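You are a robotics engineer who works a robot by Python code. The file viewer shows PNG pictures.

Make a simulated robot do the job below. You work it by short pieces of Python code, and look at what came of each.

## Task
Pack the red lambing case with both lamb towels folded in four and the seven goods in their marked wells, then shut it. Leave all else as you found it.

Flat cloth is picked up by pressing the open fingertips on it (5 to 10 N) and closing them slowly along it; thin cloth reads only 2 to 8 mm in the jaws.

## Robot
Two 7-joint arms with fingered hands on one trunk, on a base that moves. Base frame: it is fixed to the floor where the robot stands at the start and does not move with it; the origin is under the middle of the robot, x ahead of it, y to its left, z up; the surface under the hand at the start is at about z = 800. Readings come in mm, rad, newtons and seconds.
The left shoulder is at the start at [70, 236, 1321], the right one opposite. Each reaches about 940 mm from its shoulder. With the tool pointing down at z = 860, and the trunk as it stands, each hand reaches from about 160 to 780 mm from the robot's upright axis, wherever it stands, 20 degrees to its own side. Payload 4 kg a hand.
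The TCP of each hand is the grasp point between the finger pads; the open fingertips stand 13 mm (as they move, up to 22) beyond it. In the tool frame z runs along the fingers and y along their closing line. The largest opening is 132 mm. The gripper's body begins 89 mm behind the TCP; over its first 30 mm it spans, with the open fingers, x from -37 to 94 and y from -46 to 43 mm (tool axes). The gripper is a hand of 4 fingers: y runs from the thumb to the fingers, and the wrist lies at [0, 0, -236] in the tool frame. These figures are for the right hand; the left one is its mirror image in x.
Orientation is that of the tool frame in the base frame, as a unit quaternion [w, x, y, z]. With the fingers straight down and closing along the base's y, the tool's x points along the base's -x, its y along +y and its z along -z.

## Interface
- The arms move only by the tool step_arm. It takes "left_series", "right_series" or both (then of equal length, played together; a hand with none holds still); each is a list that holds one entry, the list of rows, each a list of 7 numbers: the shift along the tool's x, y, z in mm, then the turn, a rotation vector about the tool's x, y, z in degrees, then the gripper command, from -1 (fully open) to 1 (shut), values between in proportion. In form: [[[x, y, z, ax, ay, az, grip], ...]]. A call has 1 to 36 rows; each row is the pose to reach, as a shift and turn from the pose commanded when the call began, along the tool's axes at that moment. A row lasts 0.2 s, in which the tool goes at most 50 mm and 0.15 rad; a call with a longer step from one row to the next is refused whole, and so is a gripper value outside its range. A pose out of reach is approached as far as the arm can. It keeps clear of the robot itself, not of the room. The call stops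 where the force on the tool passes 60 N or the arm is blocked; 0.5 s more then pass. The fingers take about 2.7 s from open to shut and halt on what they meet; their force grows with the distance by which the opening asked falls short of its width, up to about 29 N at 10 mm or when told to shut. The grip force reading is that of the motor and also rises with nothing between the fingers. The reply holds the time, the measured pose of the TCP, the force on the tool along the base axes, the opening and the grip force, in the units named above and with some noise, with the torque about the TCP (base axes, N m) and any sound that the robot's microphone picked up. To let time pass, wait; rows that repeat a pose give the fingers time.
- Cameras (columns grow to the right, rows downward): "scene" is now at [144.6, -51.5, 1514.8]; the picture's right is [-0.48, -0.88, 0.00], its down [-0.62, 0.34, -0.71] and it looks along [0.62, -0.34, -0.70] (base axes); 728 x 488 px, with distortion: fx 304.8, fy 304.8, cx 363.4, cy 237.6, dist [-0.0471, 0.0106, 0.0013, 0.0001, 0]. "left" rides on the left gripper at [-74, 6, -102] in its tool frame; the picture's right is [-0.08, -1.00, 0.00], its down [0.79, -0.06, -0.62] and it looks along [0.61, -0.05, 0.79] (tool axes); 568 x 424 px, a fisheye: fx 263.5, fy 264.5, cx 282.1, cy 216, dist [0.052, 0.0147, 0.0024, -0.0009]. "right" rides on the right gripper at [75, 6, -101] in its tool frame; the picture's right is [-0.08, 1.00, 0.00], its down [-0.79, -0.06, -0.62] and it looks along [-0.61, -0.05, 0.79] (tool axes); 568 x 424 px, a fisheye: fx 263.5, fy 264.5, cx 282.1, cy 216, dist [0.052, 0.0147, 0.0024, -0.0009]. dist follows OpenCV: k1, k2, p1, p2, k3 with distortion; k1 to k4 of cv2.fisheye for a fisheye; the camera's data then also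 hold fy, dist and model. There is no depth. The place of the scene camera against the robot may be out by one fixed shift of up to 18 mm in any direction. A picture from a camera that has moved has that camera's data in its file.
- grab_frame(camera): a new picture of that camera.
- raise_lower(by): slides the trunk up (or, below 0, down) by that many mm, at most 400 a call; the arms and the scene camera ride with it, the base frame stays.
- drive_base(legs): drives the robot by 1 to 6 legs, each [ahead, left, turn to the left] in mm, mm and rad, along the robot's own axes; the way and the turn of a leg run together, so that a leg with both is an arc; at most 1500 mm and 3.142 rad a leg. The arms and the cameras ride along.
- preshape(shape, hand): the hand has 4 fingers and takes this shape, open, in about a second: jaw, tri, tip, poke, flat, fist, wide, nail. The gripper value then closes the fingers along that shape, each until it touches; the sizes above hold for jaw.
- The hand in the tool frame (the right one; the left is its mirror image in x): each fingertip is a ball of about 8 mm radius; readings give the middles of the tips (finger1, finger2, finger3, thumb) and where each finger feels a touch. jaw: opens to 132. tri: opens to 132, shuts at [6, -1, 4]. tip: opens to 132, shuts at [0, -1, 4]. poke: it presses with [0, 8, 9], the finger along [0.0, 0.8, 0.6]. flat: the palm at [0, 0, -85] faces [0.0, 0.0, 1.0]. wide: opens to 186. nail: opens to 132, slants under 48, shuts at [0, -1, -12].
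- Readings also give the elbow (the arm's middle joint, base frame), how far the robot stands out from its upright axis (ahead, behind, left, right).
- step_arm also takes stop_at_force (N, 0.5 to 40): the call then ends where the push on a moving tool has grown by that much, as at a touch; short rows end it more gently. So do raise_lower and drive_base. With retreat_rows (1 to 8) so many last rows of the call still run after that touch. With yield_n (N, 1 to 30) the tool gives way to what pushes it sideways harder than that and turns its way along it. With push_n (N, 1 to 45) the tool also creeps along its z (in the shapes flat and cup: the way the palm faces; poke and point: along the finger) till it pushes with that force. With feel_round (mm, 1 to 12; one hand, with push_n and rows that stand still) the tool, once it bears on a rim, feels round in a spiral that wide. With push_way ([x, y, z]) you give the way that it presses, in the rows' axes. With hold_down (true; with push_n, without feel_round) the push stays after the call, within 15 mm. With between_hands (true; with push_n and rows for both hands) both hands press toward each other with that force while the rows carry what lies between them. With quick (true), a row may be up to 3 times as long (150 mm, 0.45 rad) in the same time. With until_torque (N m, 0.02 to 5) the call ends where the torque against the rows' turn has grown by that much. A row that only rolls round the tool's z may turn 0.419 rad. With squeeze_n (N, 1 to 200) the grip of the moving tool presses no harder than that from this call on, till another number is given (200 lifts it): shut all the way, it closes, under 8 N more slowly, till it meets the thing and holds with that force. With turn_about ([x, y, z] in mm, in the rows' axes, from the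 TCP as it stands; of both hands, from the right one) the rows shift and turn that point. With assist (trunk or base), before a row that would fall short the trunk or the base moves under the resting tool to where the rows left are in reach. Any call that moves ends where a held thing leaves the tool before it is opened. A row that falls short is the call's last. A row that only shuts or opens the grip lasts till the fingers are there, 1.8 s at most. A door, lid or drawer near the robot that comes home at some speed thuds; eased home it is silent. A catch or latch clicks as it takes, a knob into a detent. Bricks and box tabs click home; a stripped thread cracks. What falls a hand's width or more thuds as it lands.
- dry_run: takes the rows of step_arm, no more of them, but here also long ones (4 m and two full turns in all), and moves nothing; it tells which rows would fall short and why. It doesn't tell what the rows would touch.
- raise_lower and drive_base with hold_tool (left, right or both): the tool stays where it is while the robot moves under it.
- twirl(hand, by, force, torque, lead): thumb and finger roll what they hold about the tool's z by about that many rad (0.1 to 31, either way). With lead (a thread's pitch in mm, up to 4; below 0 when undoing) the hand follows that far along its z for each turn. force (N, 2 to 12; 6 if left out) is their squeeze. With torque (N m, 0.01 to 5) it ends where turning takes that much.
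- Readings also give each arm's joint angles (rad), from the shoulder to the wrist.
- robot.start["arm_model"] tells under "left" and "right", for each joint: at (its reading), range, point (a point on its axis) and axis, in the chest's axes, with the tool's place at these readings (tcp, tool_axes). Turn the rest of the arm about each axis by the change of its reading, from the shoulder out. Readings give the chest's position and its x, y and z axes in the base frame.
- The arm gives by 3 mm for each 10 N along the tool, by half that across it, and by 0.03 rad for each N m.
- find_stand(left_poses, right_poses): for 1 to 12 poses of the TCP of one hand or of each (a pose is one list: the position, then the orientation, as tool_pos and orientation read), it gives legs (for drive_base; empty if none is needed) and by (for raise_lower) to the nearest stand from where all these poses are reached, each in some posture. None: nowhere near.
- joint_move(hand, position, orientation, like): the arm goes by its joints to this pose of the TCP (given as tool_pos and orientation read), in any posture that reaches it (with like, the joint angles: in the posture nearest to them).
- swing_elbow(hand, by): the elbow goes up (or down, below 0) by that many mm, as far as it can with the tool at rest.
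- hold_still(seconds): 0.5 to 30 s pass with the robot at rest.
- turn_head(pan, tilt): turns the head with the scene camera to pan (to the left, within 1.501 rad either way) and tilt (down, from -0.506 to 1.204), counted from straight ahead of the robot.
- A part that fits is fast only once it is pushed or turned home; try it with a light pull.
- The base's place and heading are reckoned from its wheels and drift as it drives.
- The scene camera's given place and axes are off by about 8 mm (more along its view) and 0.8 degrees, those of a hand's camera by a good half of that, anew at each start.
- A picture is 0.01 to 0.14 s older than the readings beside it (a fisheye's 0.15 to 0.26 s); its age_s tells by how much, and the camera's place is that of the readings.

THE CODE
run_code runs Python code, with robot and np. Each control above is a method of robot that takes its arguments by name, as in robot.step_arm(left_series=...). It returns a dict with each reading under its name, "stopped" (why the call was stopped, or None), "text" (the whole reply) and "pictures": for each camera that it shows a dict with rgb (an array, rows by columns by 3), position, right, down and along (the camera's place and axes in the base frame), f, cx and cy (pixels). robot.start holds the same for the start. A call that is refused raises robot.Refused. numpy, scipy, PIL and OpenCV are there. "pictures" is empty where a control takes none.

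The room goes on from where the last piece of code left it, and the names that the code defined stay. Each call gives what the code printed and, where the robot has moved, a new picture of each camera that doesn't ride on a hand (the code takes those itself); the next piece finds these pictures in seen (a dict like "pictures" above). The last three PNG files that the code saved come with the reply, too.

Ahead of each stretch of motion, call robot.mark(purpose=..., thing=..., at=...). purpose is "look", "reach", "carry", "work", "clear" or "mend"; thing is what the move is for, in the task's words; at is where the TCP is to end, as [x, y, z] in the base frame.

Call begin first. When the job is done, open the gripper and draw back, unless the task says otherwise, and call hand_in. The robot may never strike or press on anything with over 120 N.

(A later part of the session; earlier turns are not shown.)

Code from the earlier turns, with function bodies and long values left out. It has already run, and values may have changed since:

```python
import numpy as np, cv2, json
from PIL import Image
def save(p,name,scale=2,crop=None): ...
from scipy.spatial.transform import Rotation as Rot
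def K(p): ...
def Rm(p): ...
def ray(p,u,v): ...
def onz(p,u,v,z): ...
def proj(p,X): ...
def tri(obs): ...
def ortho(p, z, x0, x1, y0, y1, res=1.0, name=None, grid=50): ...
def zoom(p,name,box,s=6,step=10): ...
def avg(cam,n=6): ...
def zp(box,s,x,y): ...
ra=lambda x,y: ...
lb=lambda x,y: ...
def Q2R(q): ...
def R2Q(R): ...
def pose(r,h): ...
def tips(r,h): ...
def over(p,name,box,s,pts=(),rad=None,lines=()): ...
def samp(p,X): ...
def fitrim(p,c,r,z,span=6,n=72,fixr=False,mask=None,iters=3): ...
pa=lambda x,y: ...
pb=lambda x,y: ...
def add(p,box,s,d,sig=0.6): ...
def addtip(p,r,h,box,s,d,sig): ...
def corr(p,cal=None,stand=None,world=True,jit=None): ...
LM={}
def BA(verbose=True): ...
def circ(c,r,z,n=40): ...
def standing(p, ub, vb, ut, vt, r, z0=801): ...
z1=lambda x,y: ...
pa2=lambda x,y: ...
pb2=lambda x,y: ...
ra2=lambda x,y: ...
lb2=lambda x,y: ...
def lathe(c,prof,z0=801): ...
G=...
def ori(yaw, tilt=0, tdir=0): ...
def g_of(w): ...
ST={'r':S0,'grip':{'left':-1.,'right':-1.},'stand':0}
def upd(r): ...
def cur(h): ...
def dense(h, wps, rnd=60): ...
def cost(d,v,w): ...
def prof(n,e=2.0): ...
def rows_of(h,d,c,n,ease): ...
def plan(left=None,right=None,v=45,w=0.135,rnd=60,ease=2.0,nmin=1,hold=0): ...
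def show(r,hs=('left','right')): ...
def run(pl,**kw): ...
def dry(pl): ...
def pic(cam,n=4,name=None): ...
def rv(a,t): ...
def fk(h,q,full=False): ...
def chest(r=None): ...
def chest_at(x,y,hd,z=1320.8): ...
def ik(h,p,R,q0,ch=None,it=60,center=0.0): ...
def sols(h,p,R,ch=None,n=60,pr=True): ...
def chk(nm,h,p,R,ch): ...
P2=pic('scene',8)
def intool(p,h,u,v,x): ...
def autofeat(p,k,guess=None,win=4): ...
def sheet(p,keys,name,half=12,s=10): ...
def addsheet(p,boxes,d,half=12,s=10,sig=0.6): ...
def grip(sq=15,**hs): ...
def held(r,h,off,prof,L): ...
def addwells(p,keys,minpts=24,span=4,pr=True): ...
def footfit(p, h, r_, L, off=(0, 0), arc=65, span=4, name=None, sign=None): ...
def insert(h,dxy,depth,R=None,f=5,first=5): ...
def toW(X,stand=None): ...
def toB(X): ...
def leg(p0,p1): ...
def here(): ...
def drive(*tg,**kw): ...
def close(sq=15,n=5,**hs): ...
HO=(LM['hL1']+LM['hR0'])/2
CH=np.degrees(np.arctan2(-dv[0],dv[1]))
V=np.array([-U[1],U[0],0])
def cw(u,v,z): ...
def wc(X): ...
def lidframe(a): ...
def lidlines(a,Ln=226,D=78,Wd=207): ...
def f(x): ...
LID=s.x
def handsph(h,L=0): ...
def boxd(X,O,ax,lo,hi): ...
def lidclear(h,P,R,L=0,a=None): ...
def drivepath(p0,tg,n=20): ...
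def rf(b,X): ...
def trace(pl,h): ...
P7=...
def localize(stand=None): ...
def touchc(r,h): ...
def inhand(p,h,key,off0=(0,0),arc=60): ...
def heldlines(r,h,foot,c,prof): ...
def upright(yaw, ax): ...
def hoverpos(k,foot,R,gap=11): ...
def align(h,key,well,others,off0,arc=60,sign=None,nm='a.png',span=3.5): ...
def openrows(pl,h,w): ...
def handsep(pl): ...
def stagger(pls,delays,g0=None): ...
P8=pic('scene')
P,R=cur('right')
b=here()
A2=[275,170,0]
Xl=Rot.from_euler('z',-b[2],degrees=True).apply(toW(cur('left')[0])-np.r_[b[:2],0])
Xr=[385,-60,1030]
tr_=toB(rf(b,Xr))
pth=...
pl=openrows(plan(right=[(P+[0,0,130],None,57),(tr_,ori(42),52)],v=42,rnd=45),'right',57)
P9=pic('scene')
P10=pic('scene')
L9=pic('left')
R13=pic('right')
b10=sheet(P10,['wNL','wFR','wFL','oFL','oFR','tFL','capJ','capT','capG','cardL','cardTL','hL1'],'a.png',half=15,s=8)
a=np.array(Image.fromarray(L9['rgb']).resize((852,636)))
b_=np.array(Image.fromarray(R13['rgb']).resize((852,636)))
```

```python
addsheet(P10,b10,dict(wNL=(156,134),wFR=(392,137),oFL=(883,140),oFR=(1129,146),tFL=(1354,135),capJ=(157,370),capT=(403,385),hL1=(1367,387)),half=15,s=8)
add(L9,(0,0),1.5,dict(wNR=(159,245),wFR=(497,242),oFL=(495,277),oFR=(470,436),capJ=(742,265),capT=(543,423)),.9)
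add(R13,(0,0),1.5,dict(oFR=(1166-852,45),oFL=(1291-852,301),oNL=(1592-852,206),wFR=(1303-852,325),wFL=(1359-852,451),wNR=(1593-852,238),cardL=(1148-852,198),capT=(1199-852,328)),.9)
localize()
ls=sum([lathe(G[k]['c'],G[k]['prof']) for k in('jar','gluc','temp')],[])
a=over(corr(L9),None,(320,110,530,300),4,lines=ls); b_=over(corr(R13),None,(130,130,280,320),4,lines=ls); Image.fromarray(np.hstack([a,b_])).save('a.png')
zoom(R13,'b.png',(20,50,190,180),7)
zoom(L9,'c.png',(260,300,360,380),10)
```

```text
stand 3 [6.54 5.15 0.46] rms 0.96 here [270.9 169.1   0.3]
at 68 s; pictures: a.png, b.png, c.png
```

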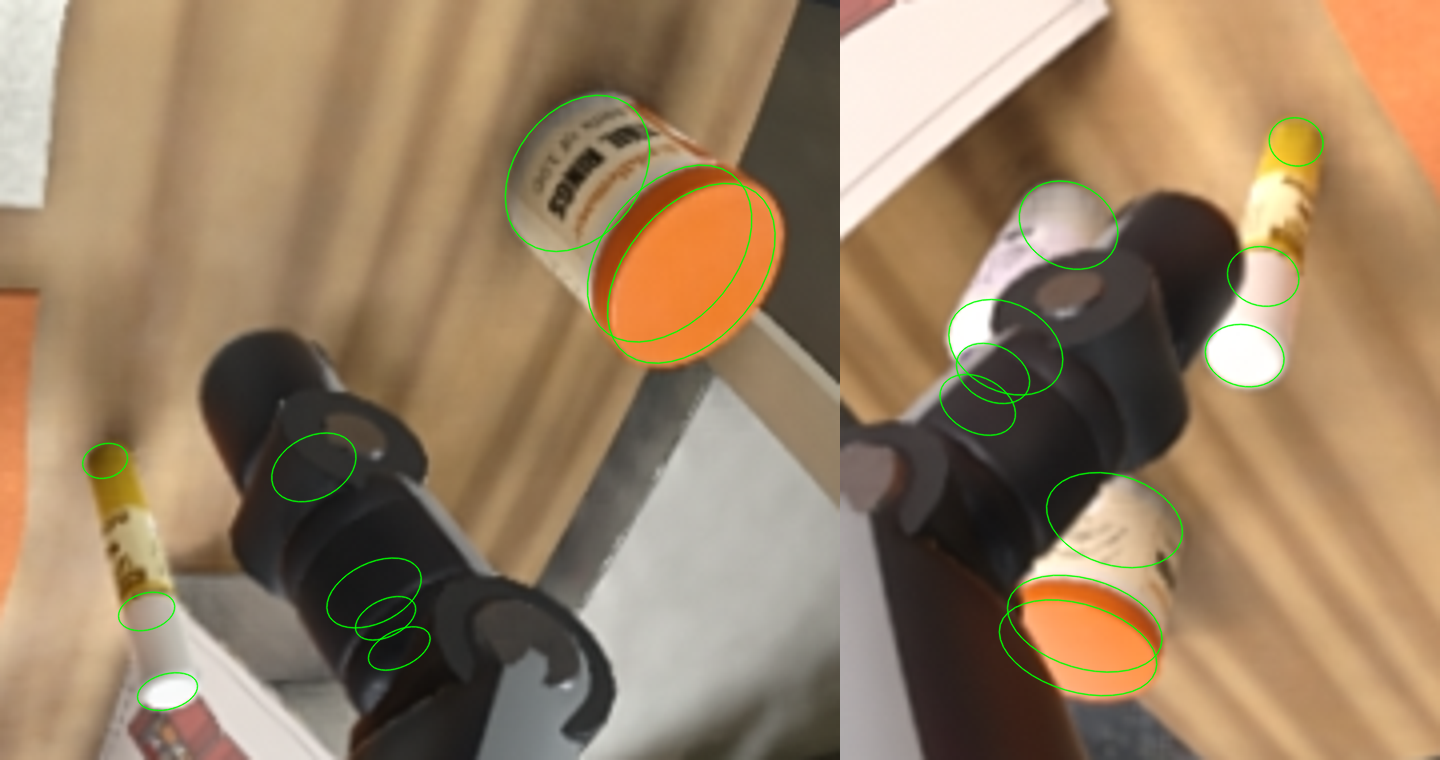

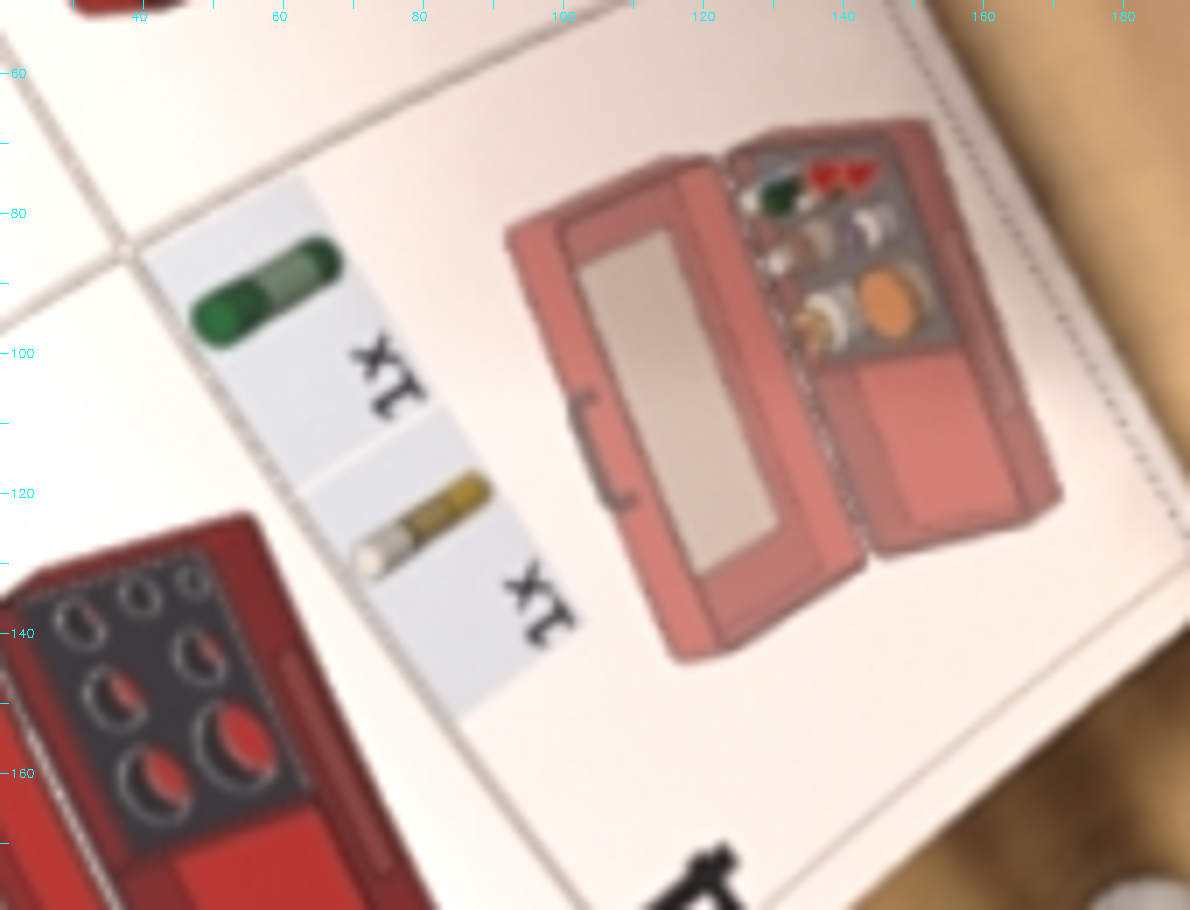

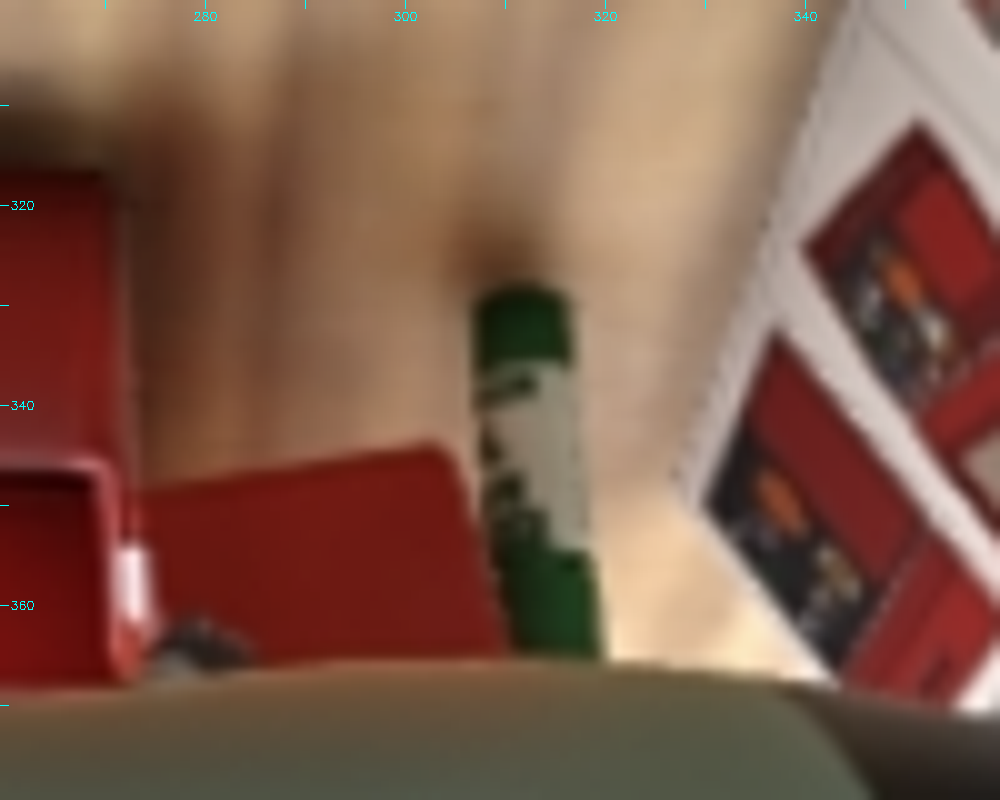

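```python
q=corr(L9); X=onz(q,311.3,328,801); d_=X[:2]-q['position'][:2]; d_/=np.linalg.norm(d_); print('crayon',X[:2]+13.5*d_, wc(np.r_[X[:2]+13.5*d_,801]))
G['jar']['prof']=[(34.3,0),(36.3,63),(36.3,77)]
jb=toB([945.6,297.3,876.5]); gb=toB([*LM['capG'][:2],875.5])
pl=plan(left=[(toB([860,340,1000]),ori(68),92),(jb+[0,0,85],ori(62),92),(jb,None,90)],right=[(gb+[-60,0,135],ori(58),58),(gb+[0,0,95],ori(55),58),(gb,None,57)],v=34,rnd=35,ease=3); d=dry(pl); print(handsep(pl)); print([p.round().tolist() for p,R in trace(pl,'right')])
```

```text
crayon [ 687.31466959 -193.62843028] [104.70160609 130.41897373 801.        ]
15 rows; every row is in reach
left fingertips at the last pose, as now bent (base frame): [[905.0, 331.0, 870.0], [894.0, 311.0, 870.0], [882.0, 291.0, 870.0], [986.0, 262.0, 872.0]]
right fingertips at the last pose, as now bent (base frame): [[802.0, 150.0, 870.0], [816.0, 169.0, 870.0], [829.0, 187.0, 870.0], [874.0, 129.0, 871.0]]
[148, 140, 127, 111, 95, 80, 67, 56, 45, 37, 35, 35, 35, 35, 34]
[[658.0, 103.0, 1029.0], [670.0, 107.0, 1027.0], [689.0, 114.0, 1024.0], [713.0, 123.0, 1021.0], [736.0, 131.0, 1018.0], [759.0, 139.0, 1014.0], [782.0, 145.0, 1007.0], [805.0, 148.0, 997.0], [825.0, 148.0, 982.0], [840.0, 148.0, 962.0], [845.0, 148.0, 938.0], [845.0, 148.0, 913.0], [845.0, 148.0, 892.0], [845.0, 148.0, 880.0], [845.0, 148.0, 876.0]]
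at 68 s; pictures: scene
```

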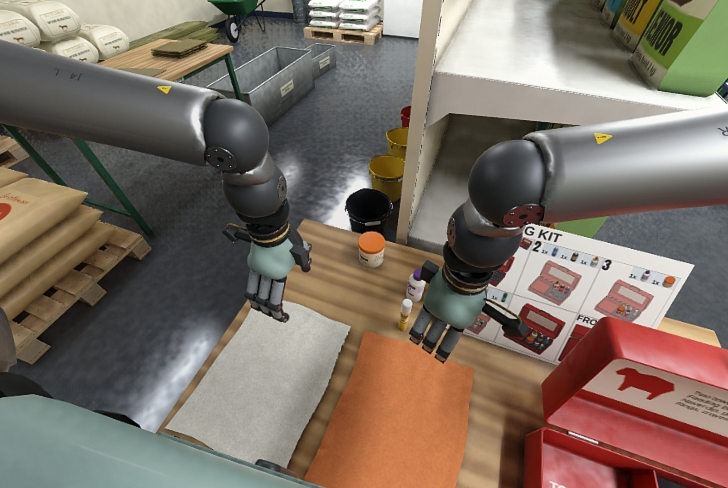

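```python
robot.mark(purpose='reach',thing='rings jar and glucose bottle',at=list(jb))
r=run(pl); print(jb,gb)
L10=pic('left'); R14=pic('right')
a=over(corr(L10),None,(140,60,440,300),3,lines=lathe(G['jar']['c'],G['jar']['prof']))
b_=over(corr(R14),None,(160,60,410,300),3,lines=lathe(G['gluc']['c'],G['gluc']['prof']))
Image.fromarray(np.hstack([a,b_])).save('a.png')
fl=footfit(L10,'left',34.3,cur('left')[0][2]-801,arc=45); fr=footfit(R14,'right',20,cur('right')[0][2]-801)
```

```text
t 71.9 stopped: None
left [940.  284.9 875.7] yaw 61.8 z [ 0.  0. -1.] F [-0.6, 0.2, -0.1] M [0.03, -0.02, -0.03] gap 90.7 gf 0.1 q [1.552, 0.054, -2.224, 0.785, -1.058, 0.424, -1.204] elb [684.3, 390.6, 1296.5]
right [845.6 150.1 875.4] yaw 54.9 z [ 0.004  0.    -1.   ] F [0.2, 0.8, 0.0] M [-0.03, 0.03, 0.06] gap 57.4 gf 0.0 q [1.614, 0.017, -2.142, 1.206, -1.042, 0.229, 0.276] elb [679.9, -52.2, 1324.4]
  > left joints allow a turn about the tool's z of: [2.094, -4.887]
  > right joints allow a turn about the tool's z of: [2.967, -3.491]
[940.07230325 286.73274917 876.5       ] [844.66451552 148.40587209 875.5       ]
foot in tool [-2.37  1.44] inliers 41 of 41
foot in tool [0.02 0.22] inliers 41 of 41
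at 72 s; pictures: scene, a.png
```

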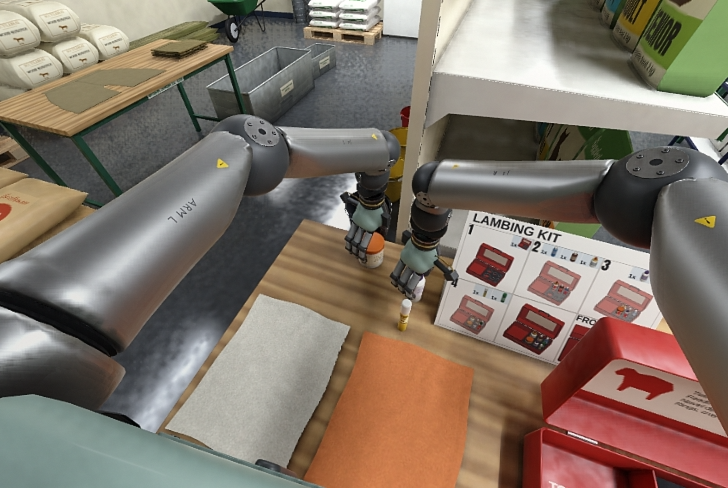

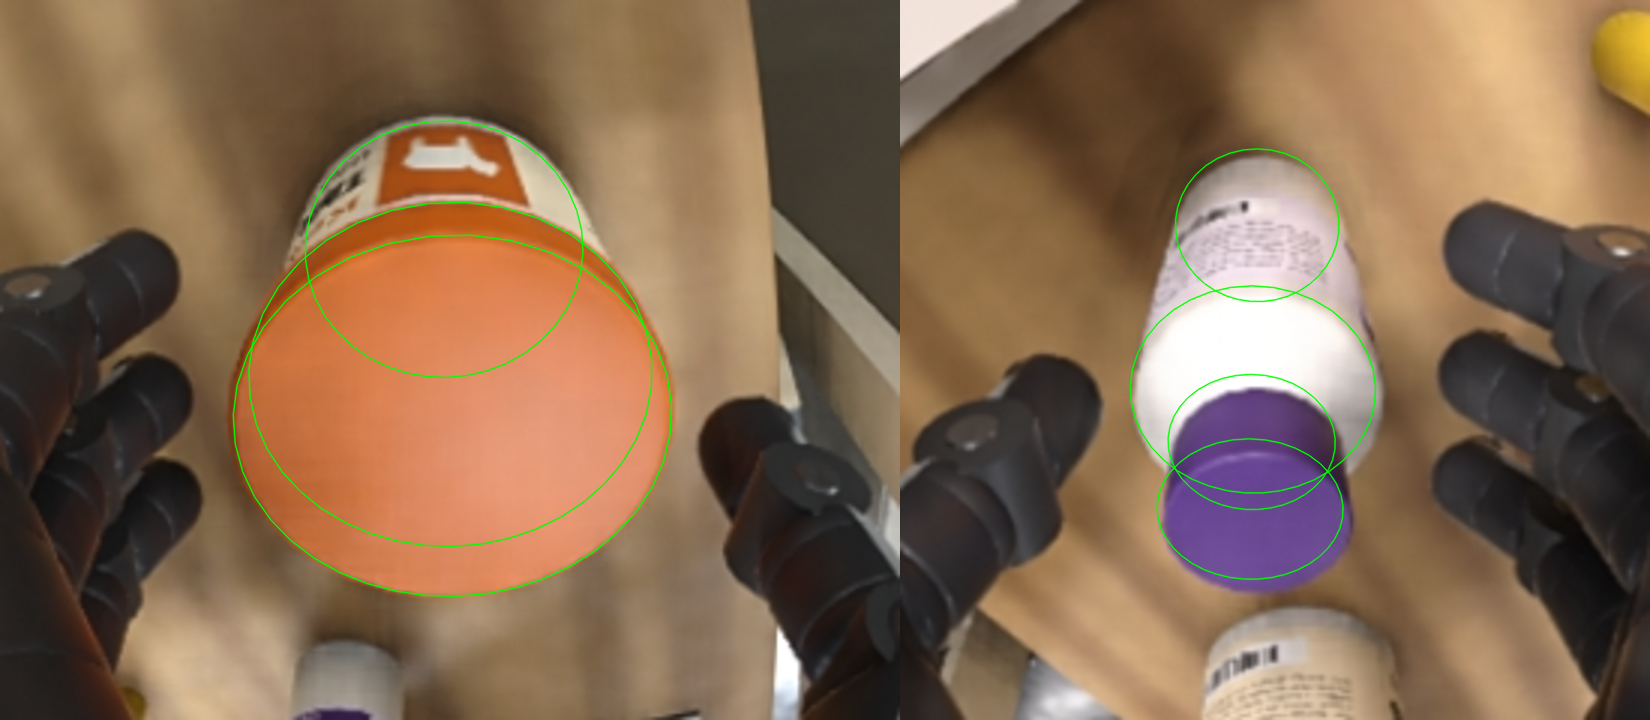

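```python
robot.mark(purpose='work',thing='rings jar and glucose bottle',at=list(cur('left')[0]))
r=close(15,5,left=(-1.5,1.5,0),right=(0,.8,1))
L11=pic('left'); R15=pic('right')
HL={'left':cur('left')[0][2]-801,'right':cur('right')[0][2]-801}; print(HL)
a=over(corr(L11),None,(140,60,440,300),3,lines=lathe(G['jar']['c'],G['jar']['prof']))
b_=over(corr(R15),None,(160,60,410,300),3,lines=lathe(G['gluc']['c'],G['gluc']['prof']))
Image.fromarray(np.hstack([a,b_])).save('a.png')
Xr,Xl=[400,-70,1030],[400,220,1030]; b=here(); Bst=[10,-230,-23]
pth=drivepath(b,[[100,60,-5],Bst],12)
print('right',[round(lidclear('right',rf(q,Xr),ori(q[2]+100),75)) for q in pth]); print('left',[round(lidclear('left',rf(q,Xl),ori(q[2]+80),75)) for q in pth])
Pl,_=cur('left'); Pr,_=cur('right'); tr_=toB(rf(b,Xr)); tl_=toB(rf(b,Xl))
pl=plan(left=[(Pl+[-8,5,120],),(tl_,ori(80))],right=[(Pr+[-3,0,165],),(tr_,ori(100))],v=42,rnd=50,ease=3); d=dry(pl); print(handsep(pl)); print([p.round().tolist() for p,R in trace(pl,'right')])
```

```text
t 74.5 stopped: None
left [939.  287.8 875.1] yaw 61.8 z [ 0.  0. -1.] F [-0.9, 0.1, -0.1] M [0.01, -0.01, 0.01] gap 62.8 gf 14.8 q [1.553, 0.061, -2.222, 0.792, -1.056, 0.421, -1.206] elb [686.9, 394.9, 1298.2]
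right [844.4 150.4 875.7] yaw 54.9 z [ 0.002  0.001 -1.   ] F [0.0, -0.7, -0.9] M [-0.01, 0.02, -0.03] gap 26.4 gf 14.9 q [1.613, 0.017, -2.142, 1.208, -1.042, 0.227, 0.278] elb [682.4, -50.9, 1320.7]
  > left_mean force: [-0.18, 0.12, 0.05]
  > left_touch: [[-20.2, 27.6, 6.0], [0.7, 34.0, 6.0], [20.3, 28.1, 5.3], [1.3, -39.9, 4.0]]
  > right_mean force: [0.33, 0.16, 0.04]
  > right_touch: [[18.1, 6.0, 5.7], -, [-17.1, 6.0, 5.8], [1.0, -23.4, 3.4]]
  > left joints allow a turn about the tool's z of: [2.094, -4.887]
  > right joints allow a turn about the tool's z of: [2.967, -3.491]
left [[-23.5, 32.2, 5.3], [0.4, 39.1, 5.8], [23.0, 33.2, 4.8], [0.5, -45.2, 4.1]]
right [[23.6, 8.4, 6.2], [0.3, 26.0, 5.4], [-23.4, 7.8, 5.7], [0.4, -31.7, 4.1]]
{'left': np.float64(74.10000000000002), 'right': np.float64(74.70000000000005)}
right [119, 103, 88, 73, 62, 56, 56, 61, 72, 86, 88, 88, 88, 73, 75, 81, 87, 95, 103, 113, 124, 136, 149, 164]
left [438, 424, 410, 396, 384, 371, 360, 349, 340, 331, 323, 317, 317, 281, 245, 209, 170, 134, 101, 77, 69, 73, 79, 86]
13 rows; every row is in reach
left fingertips at the last pose, as now bent (base frame): [[636.0, 412.0, 1025.0], [625.0, 391.0, 1025.0], [627.0, 367.0, 1025.0], [709.0, 376.0, 1026.0]]
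right fingertips at the last pose, as now bent (base frame): [[658.0, 68.0, 1023.0], [638.0, 87.0, 1024.0], [651.0, 113.0, 1023.0], [695.0, 97.0, 1025.0]]
[33, 34, 34, 33, 37, 53, 69, 86, 105, 125, 143, 154, 157]
[[844.0, 150.0, 882.0], [844.0, 150.0, 902.0], [843.0, 150.0, 936.0], [843.0, 150.0, 976.0], [838.0, 149.0, 1015.0], [819.0, 143.0, 1035.0], [794.0, 135.0, 1038.0], [766.0, 126.0, 1036.0], [737.0, 117.0, 1034.0], [708.0, 107.0, 1033.0], [683.0, 99.0, 1031.0], [669.0, 95.0, 1030.0], [664.0, 93.0, 1030.0]]
at 74 s; pictures: scene, a.png
```

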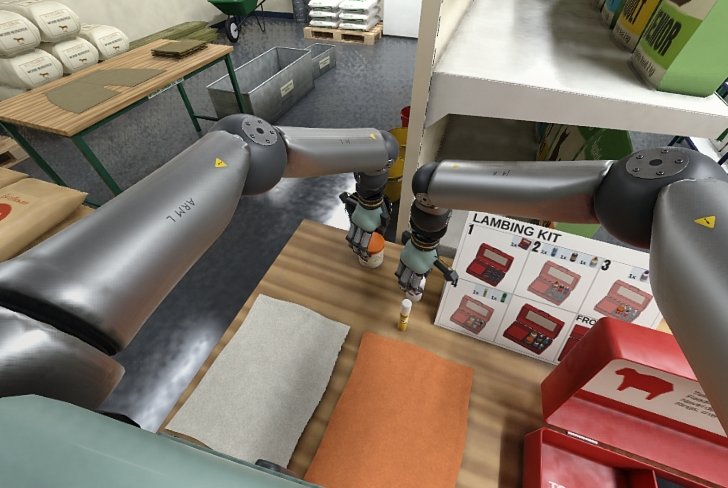

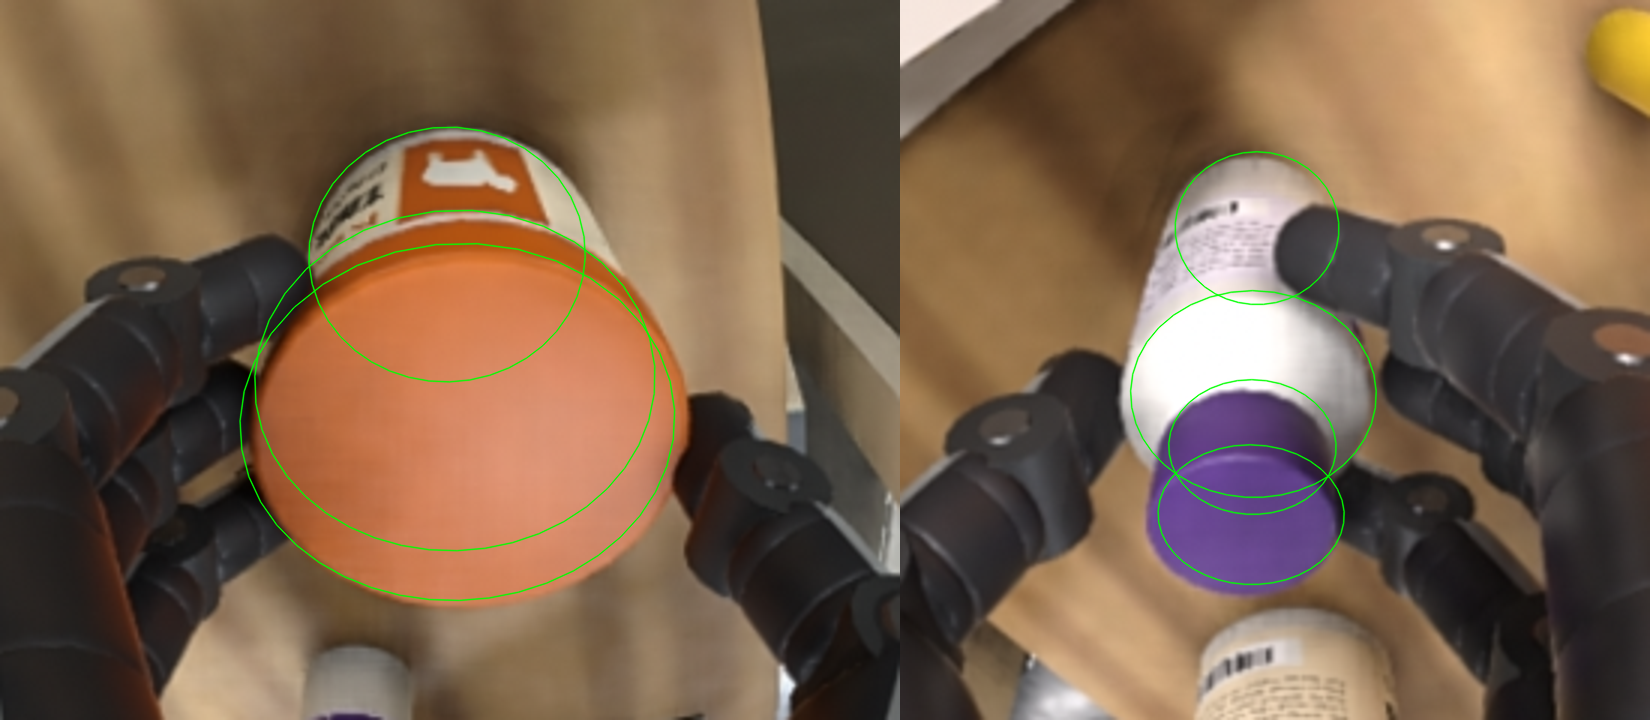

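```python
zoom(P7,'a.png',(330,155,400,200),12); zoom(P8,'b.png',(305,155,395,200),12); zoom(P2,'c.png',(550,185,640,235),12)
def hpose(a,pitch,s=258,d=18,v=0,yaw=0):
    e,n=lidframe(a); return HO+e*s+n*d+V*v, ori(CH+90+yaw,90-pitch,CH+yaw)
for Cst in([0,-130,-30],[20,-140,-27],[-10,-160,-25]):
    print(Cst); ch=chest_at(*Cst)
    chk('RINGS','left',[419,-334,880],ori(59),ch); chk('GLUC','right',[406,-410,880],ori(84),ch)
    chk('temp','left',[754,173,912],ori(60),ch); chk('temp up','left',[754,173,1060],ori(60),ch); chk('TEMP','left',[375,-466,915],ori(84),ch)
    chk('cray','left',[687,-194,900],ori(-6),ch); chk('cray up','left',[687,-194,1000],ori(-6),ch); chk('CRAYON','left',[430,-472,905],ori(0),ch)
    for a,p_ in((100,55),(75,45),(50,35),(25,30),(0,25)): chk('handle%d'%a,'right',*hpose(a,p_),ch)
```

```text
[0, -130, -30]
RINGS left err 0.0 margin 0.30 [ 1.56  0.22 -1.98  1.68 -1.17 -0.05 -0.14] [ 499.  -88. 1307.]
GLUC right err 0.0 margin 0.32 [ 1.57  0.23 -2.    1.6  -1.14 -0.01 -0.62] [ 215. -581. 1311.]
temp left err 0.0 margin 0.21 [ 1.54  1.11 -1.92  0.92 -1.25  0.21 -1.72] [ 482.  210. 1304.]
temp up left err 0.0 margin 0.00 [ 2.06  1.09 -2.28  1.01 -1.47  0.32 -1.71] [ 471.  217. 1389.]
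TEMP left err 0.0 margin 0.23 [ 1.61 -0.17 -1.96  1.26 -1.21  0.16  0.3 ] [ 425. -202. 1323.]
cray left err 0.0 margin 0.30 [ 1.6   0.53 -2.04  1.15 -1.17  0.2  -2.07] [ 524.   17. 1315.]
cray up left err 0.0 margin 0.22 [ 1.83  0.55 -2.12  1.26 -1.25  0.33 -2.01] [ 519.   28. 1385.]
CRAYON left err 0.0 margin 0.23 [ 1.57 -0.17 -1.99  1.07 -1.2   0.2  -1.34] [ 425. -202. 1310.]
handle100 right err 0.0 margin 0.36 [ 1.92 -0.04 -1.82  1.37 -1.06 -0.13 -0.53] [ 248. -489. 1433.]
handle75 right err 0.0 margin 0.37 [ 2.02  0.11 -1.84  1.99 -1.1  -0.46 -0.12] [ 211. -531. 1468.]
handle50 right err 0.0 margin 0.14 [ 2.16 -0.17 -2.06  2.38 -1.26 -0.81  0.63] [ 233. -435. 1499.]
handle25 right err 63.7 margin 0.00 [ 1.97 -0.4  -2.3   2.41 -1.47 -1.05  1.06] [ 274. -375. 1425.]
handle0 right err 0.0 margin 0.08 [ 1.1   0.15 -2.25  2.17 -1.08 -1.93 -0.09] [ 189. -539. 1149.]
[20, -140, -27]
RINGS left err 0.0 margin 0.30 [ 1.56  0.16 -1.98  1.71 -1.16 -0.06 -0.1 ] [ 509.  -92. 1307.]
GLUC right err 0.0 margin 0.32 [ 1.58  0.32 -2.    1.74 -1.14 -0.06 -0.53] [ 239. -604. 1312.]
temp left err 0.0 margin 0.21 [ 1.55  1.1  -1.92  1.   -1.25  0.18 -1.69] [ 485.  222. 1306.]
temp up left err 0.0 margin 0.00 [ 2.06  1.09 -2.25  1.09 -1.47  0.3  -1.68] [ 474.  228. 1390.]
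TEMP left err 0.0 margin 0.17 [ 1.61 -0.23 -1.95  1.29 -1.21  0.14  0.33] [ 434. -205. 1323.]
cray left err 0.0 margin 0.30 [ 1.6   0.5  -2.03  1.21 -1.16  0.18 -2.04] [ 536.   24. 1317.]
cray up left err 0.0 margin 0.23 [ 1.84  0.52 -2.11  1.33 -1.24  0.32 -1.97] [ 529.   34. 1389.]
CRAYON left err 0.0 margin 0.18 [ 1.57 -0.22 -1.98  1.1  -1.21  0.18 -1.31] [ 436. -203. 1311.]
handle100 right err 0.0 margin 0.39 [ 1.95  0.03 -1.84  1.53 -1.08 -0.16 -0.42] [ 272. -509. 1445.]
handle75 right err 0.0 margin 0.34 [ 2.09  0.13 -1.88  2.1  -1.13 -0.46  0.03] [ 240. -530. 1487.]
handle50 right err 0.0 margin 0.05 [ 2.27 -0.3  -2.09  2.46 -1.31 -0.76  0.93] [ 261. -378. 1519.]
handle25 right err 89.4 margin 0.00 [ 2.04 -0.4  -2.26  2.51 -1.47 -0.98  1.15] [ 300. -366. 1445.]
handle0 right err 144.6 margin 0.00 [ 1.61 -0.4  -2.57  2.21 -1.47 -1.26  1.07] [ 322. -385. 1309.]
[-10, -160, -25]
RINGS left err 0.0 margin 0.30 [ 1.56  0.2  -1.98  1.67 -1.16 -0.04 -0.21] [ 481.  -83. 1307.]
GLUC right err 0.0 margin 0.32 [ 1.57  0.27 -2.    1.66 -1.14 -0.03 -0.52] [ 236. -602. 1311.]
temp left err 0.0 margin 0.23 [ 1.52  0.89 -2.02  0.64 -1.24  0.36 -1.83] [ 475.  154. 1296.]
temp up left err 0.0 margin 0.00 [ 1.91  0.9  -2.23  0.74 -1.47  0.43 -1.87] [ 466.  164. 1382.]
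TEMP left err 0.0 margin 0.21 [ 1.61 -0.2  -1.96  1.28 -1.21  0.15  0.26] [ 414. -201. 1323.]
cray left err 0.0 margin 0.31 [ 1.59  0.43 -2.07  1.03 -1.15  0.26 -2.15] [ 498.   -3. 1314.]
cray up left err 0.0 margin 0.24 [ 1.82  0.45 -2.14  1.16 -1.23  0.38 -2.1 ] [ 493.    9. 1384.]
CRAYON left err 0.0 margin 0.20 [ 1.57 -0.2  -1.99  1.08 -1.2   0.2  -1.39] [ 413. -203. 1311.]
handle100 right err 0.0 margin 0.38 [ 1.93 -0.02 -1.84  1.4  -1.09 -0.14 -0.45] [ 264. -504. 1437.]
handle75 right err 0.0 margin 0.33 [ 2.07  0.09 -1.88  2.   -1.13 -0.44  0.01] [ 233. -531. 1480.]
handle50 right err 0.0 margin 0.14 [ 2.23 -0.26 -2.08  2.37 -1.3  -0.73  0.82] [ 245. -406. 1510.]
handle25 right err 76.6 margin 0.00 [ 1.99 -0.4  -2.25  2.4  -1.47 -0.94  1.09] [ 282. -378. 1432.]
handle0 right err 236.7 margin 0.00 [ 1.69 -0.4  -2.57  2.14 -1.47 -1.14  1.46] [ 300. -395. 1335.]
at 74 s; pictures: a.png, b.png, c.png
```

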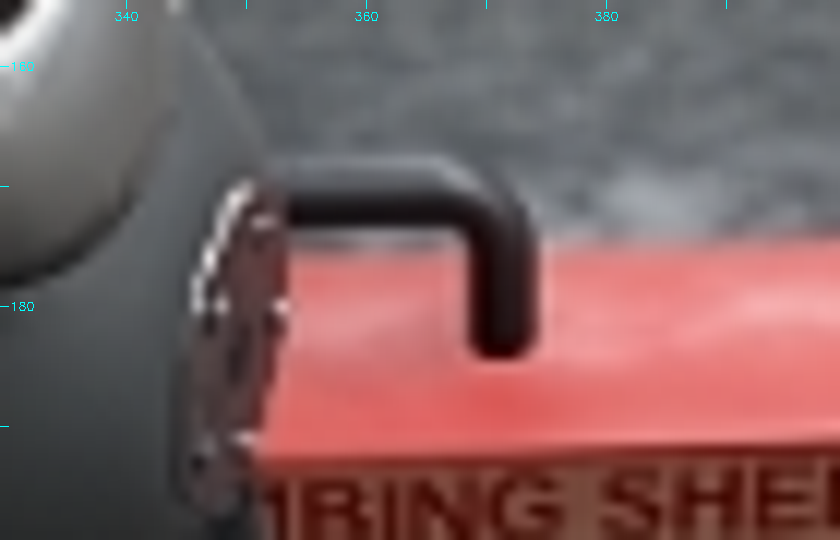

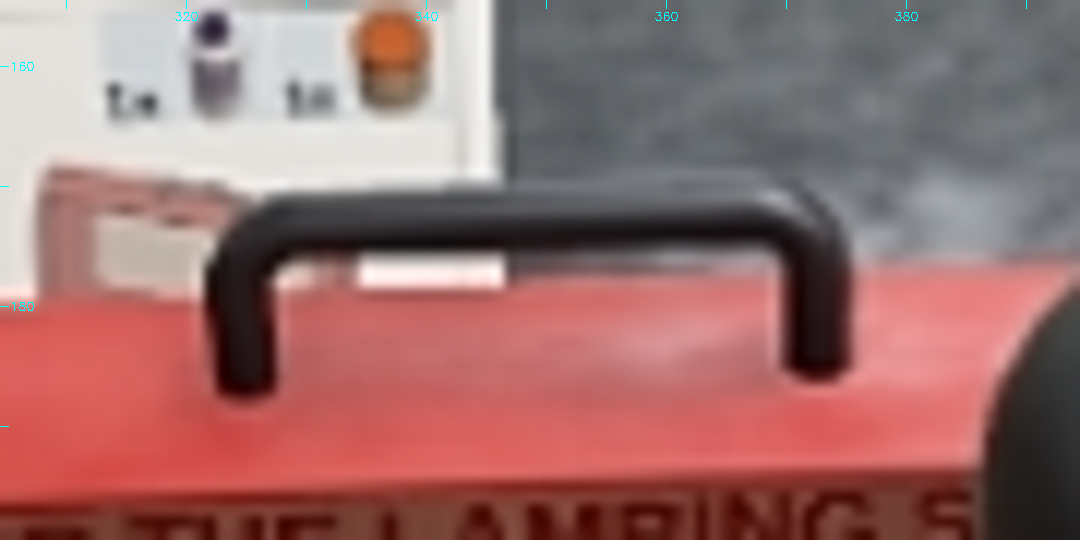

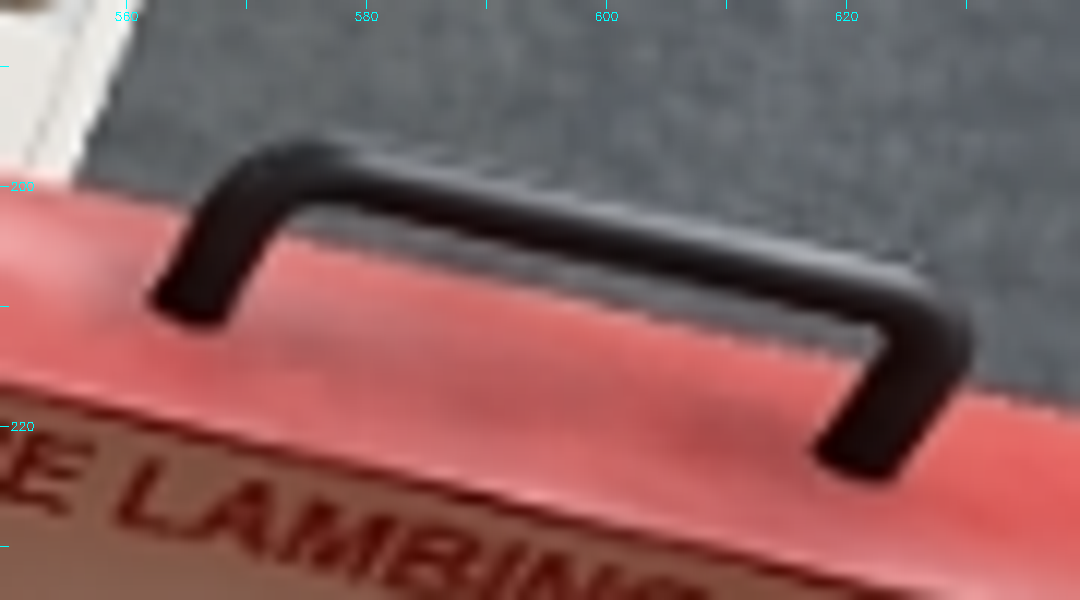

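```python
hp=[]
for nm,a,b_ in(('footL',(245,388),(189,309)),('footR',(817,369),(857,466)),('barL',(238,232),(275,155)),('barR',(817,205),(957,302))):
    X,e=tri([(corr(P8),)+zp((305,155),12,*a),(corr(P2),)+zp((550,185),12,*b_)]); e_,n_=lidframe(LID[0]); print(nm,X.round(1),e,'s,d,v',(np.array([e_,n_,V])@(X-HO)).round(1))
Cst=[0,-130,-30]; pth=drivepath(b,[[120,100,-6],Cst],12)
cr=[round(lidclear('right',rf(q,Xr),ori(q[2]+100),75)) for q in pth]; cl=[round(lidclear('left',rf(q,Xl),ori(q[2]+80),75)) for q in pth]; print(cr,cl)
pth1=drivepath(b,[Cst],20); print([round(lidclear('right',rf(q,Xr),ori(q[2]+100),75)) for q in pth1],[round(lidclear('left',rf(q,Xl),ori(q[2]+80),75)) for q in pth1])
```

```text
footL [ 647.2 -269.3 1105.5] [0.4, 0.4] s,d,v [232.5  31.9  51. ]
footR [ 635.7 -368.1 1105.7] [0.2, 0.2] s,d,v [232.4  30.9 -48.5]
barL [ 654.7 -271.2 1132.8] [0.3, 0.3] s,d,v [260.6  34.6  49.8]
barR [ 644.7 -369.2 1133.5] [0.1, 0.1] s,d,v [261.4  34.8 -48.7]
[119, 107, 94, 82, 73, 66, 64, 65, 71, 80, 91, 103, 103, 78, 70, 79, 90, 103, 117, 133, 150, 169, 188, 210] [438, 427, 416, 405, 395, 385, 376, 368, 360, 352, 346, 340, 340, 304, 269, 234, 198, 160, 125, 96, 79, 80, 90, 102]
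[119, 88, 58, 29, 11, 18, 12, -6, 0, 15, 31, 48, 65, 84, 103, 123, 144, 165, 187, 210] [438, 408, 378, 349, 319, 291, 262, 235, 208, 184, 159, 135, 110, 84, 63, 52, 57, 71, 86, 102]
at 74 s; pictures: none, as the robot has not moved
```

```python
robot.mark(purpose='carry',thing='rings jar and glucose bottle',at=list(tl_))
r=run(pl)
if r['stopped'] is None and min(r['left_gripper_force'],r['right_gripper_force'])>5:
    robot.mark(purpose='carry',thing='rings jar and glucose bottle',at=list(rf(Cst,Xl)))
    r=drive([120,100,-6],Cst)
    P11=pic('scene'); L12=pic('left'); R16=pic('right')
    b11=sheet(P11,['RINGS','GLUC','CRAYON','TEMP','oNR','oNL','oFR','oFL','tNR','hR0','hR1','capT'],'a.png',half=15,s=8)
    a=np.array(Image.fromarray(L12['rgb']).resize((852,636))); b_=np.array(Image.fromarray(R16['rgb']).resize((852,636))); Image.fromarray(np.hstack([a,b_])).save('b.png')
```

```text
t 78.3 stopped: None
left [ 661.6  383.5 1031.7] yaw 79.9 z [-0.002 -0.001 -1.   ] F [-0.7, -0.6, -1.4] M [0.03, 0.03, -0.03] gap 62.8 gf 15.2 q [2.023, 0.855, -2.028, 2.327, -1.293, 0.136, -0.319] elb [567.3, 644.2, 1418.8]
right [ 663.2   91.  1029.8] yaw 100.1 z [-0.005 -0.003 -1.   ] F [-0.1, -0.5, -0.8] M [0.02, -0.01, 0.01] gap 25.8 gf 15.5 q [2.018, 0.372, -1.991, 2.183, -1.134, 0.204, 0.016] elb [640.9, -171.0, 1454.5]
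  > left_touch: [[-19.5, 27.3, 5.4], [0.9, 33.7, 6.5], [21.0, 28.2, 6.1], [2.0, -40.5, 3.9]]
  > right_touch: [[18.1, 7.3, 6.2], [-1.4, 17.2, 3.8], [-18.2, 5.9, 4.7], [1.5, -22.9, 3.7]]
  > left joints allow a turn about the tool's z of: [2.618, -3.316]
  > right joints allow a turn about the tool's z of: [2.967, -3.142]
legs [[-147.322, -76.439, -0.111], [-43.369, -257.705, -0.419]] now [   2.7 -121.2  -30.1]
t 81.8 stopped: None
left [ 448.3 -139.3 1031.6] yaw 49.3 z [ 0.002 -0.004 -1.   ] F [0.1, -0.7, -0.5] M [0.03, 0.01, -0.02] gap 62.8 gf 14.4 q [2.023, 0.853, -2.028, 2.325, -1.292, 0.136, -0.319] elb [498.2, 132.1, 1415.8]
right [ 299.2 -391.2 1030.9] yaw 69.6 z [-0.003  0.    -1.   ] F [0.3, -0.4, -1.2] M [0.01, 0.02, -0.01] gap 25.8 gf 15.1 q [2.018, 0.374, -1.99, 2.185, -1.134, 0.201, 0.017] elb [146.7, -608.0, 1455.6]
  > left_touch: [[-20.3, 26.6, 5.5], [0.9, 33.4, 6.2], [20.1, 28.5, 6.5], [0.9, -39.5, 3.1]]
  > right_touch: [[19.0, 6.7, 6.2], [-1.5, 16.3, 4.6], [-18.0, 5.7, 4.9], [1.5, -23.1, 4.9]]
at 82 s; pictures: scene, a.png, b.png
```

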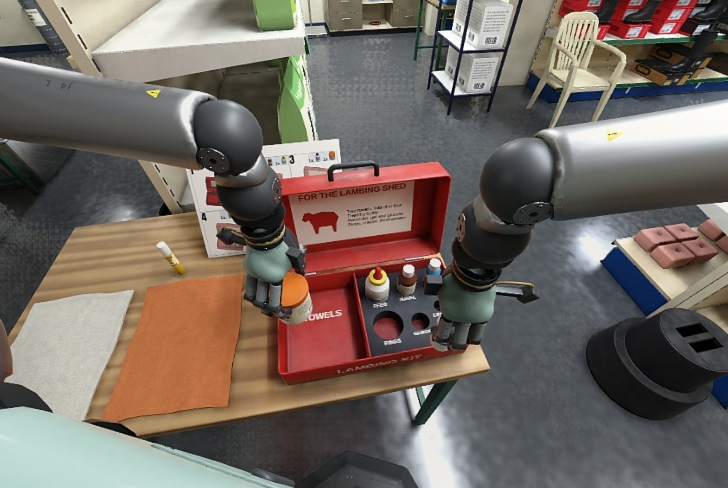

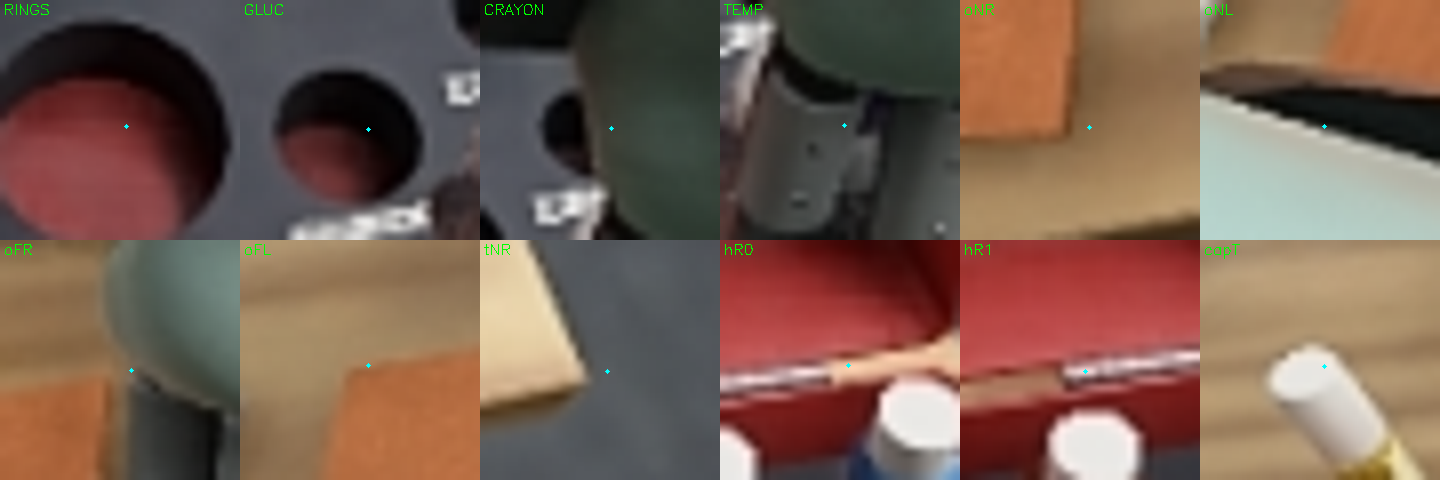

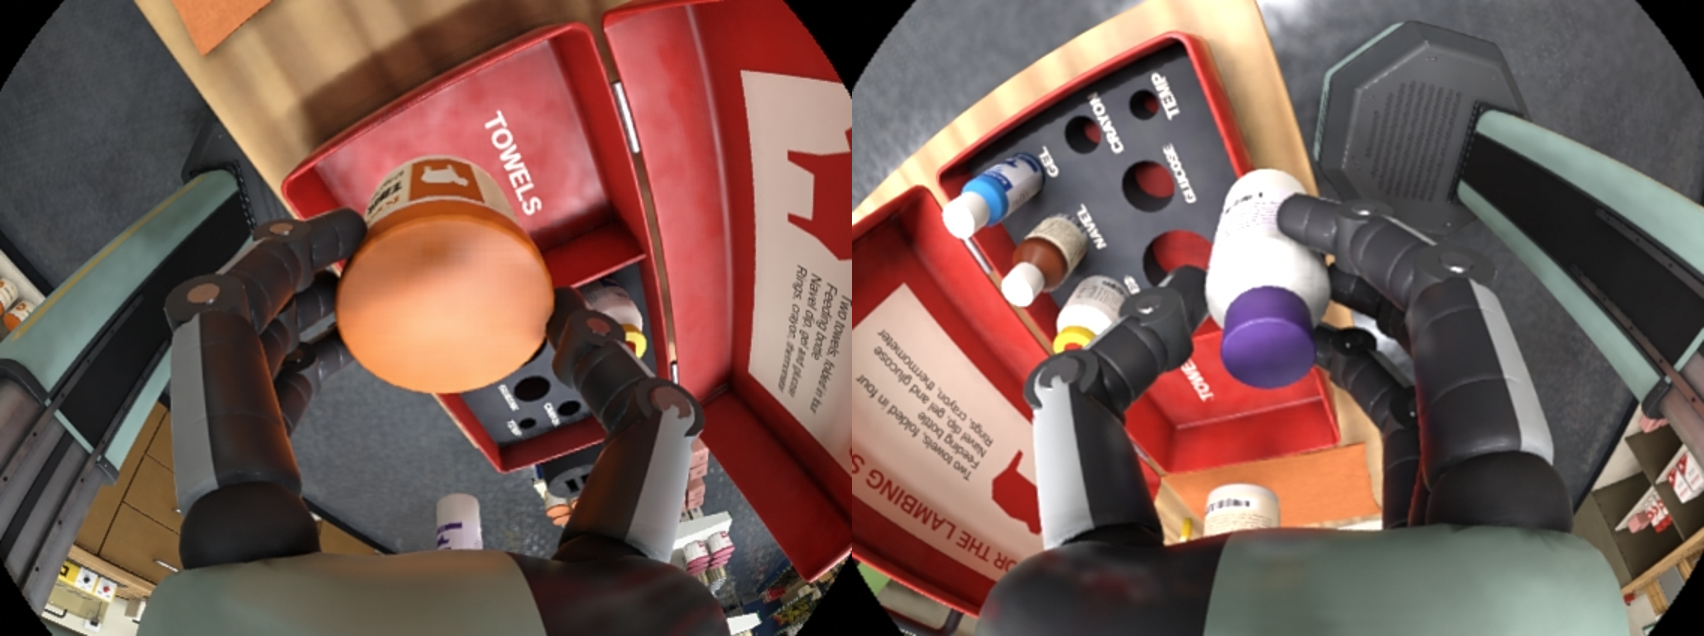

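```python
addsheet(P11,b11,dict(oNR=(1070,136),oFR=(110,374),oFL=(347,370),tNR=(586,379),hR0=(831,373),hR1=(1063,376),capT=(1304,373)),half=15,s=8)
add(L12,(0,0),1.5,dict(hL1=(616,83),hL0=(636,152),oNR=(203,55)),.9)
localize(); addwells(R16,['GLUC','CRAYON','TEMP']); addwells(P11,['GLUC','RINGS']); localize()
fR,cR=inhand(R16,'right','gluc',(0,-2),arc=50); fL,cL=inhand(L12,'left','jar',(0,-2),arc=40)
a=over(corr(L12,world=False),None,(200,90,390,290),4,lines=heldlines(L12['r'],'left',fL,cL,G['jar']['prof']))
b_=over(corr(R16,world=False),None,(200,90,370,290),4,lines=heldlines(R16['r'],'right',fR,cR,G['gluc']['prof']))
Image.fromarray(np.hstack([a,b_])).save('a.png')
```

```text
stand 4 [ 7.47 -3.55  0.47] rms 1.53 here [   1.3 -127.7  -30.1]
GLUC offset [ 2.35 -1.54] n 65 med 0.29
CRAYON offset [ 2.71 -1.49] n 65 med 0.1
TEMP offset [ 2.84 -1.38] n 63 med 0.1
GLUC offset [-1.46  0.18] n 62 med 0.32
RINGS offset [-1.4  -0.08] n 49 med 0.47
stand 4 [ 6.46 -0.42  0.22] rms 1.61 here [   0.3 -124.6  -30.4]
foot in tool [ 0.42 -3.11] inliers 41 of 41
touch centre [ 0.8 -3.1  5.2] r 20.2
foot in tool [ 3.2  -4.36] inliers 29 of 41
touch centre [ 1.3 -3.   5.3] r 36.5
at 82 s; pictures: a.png
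```

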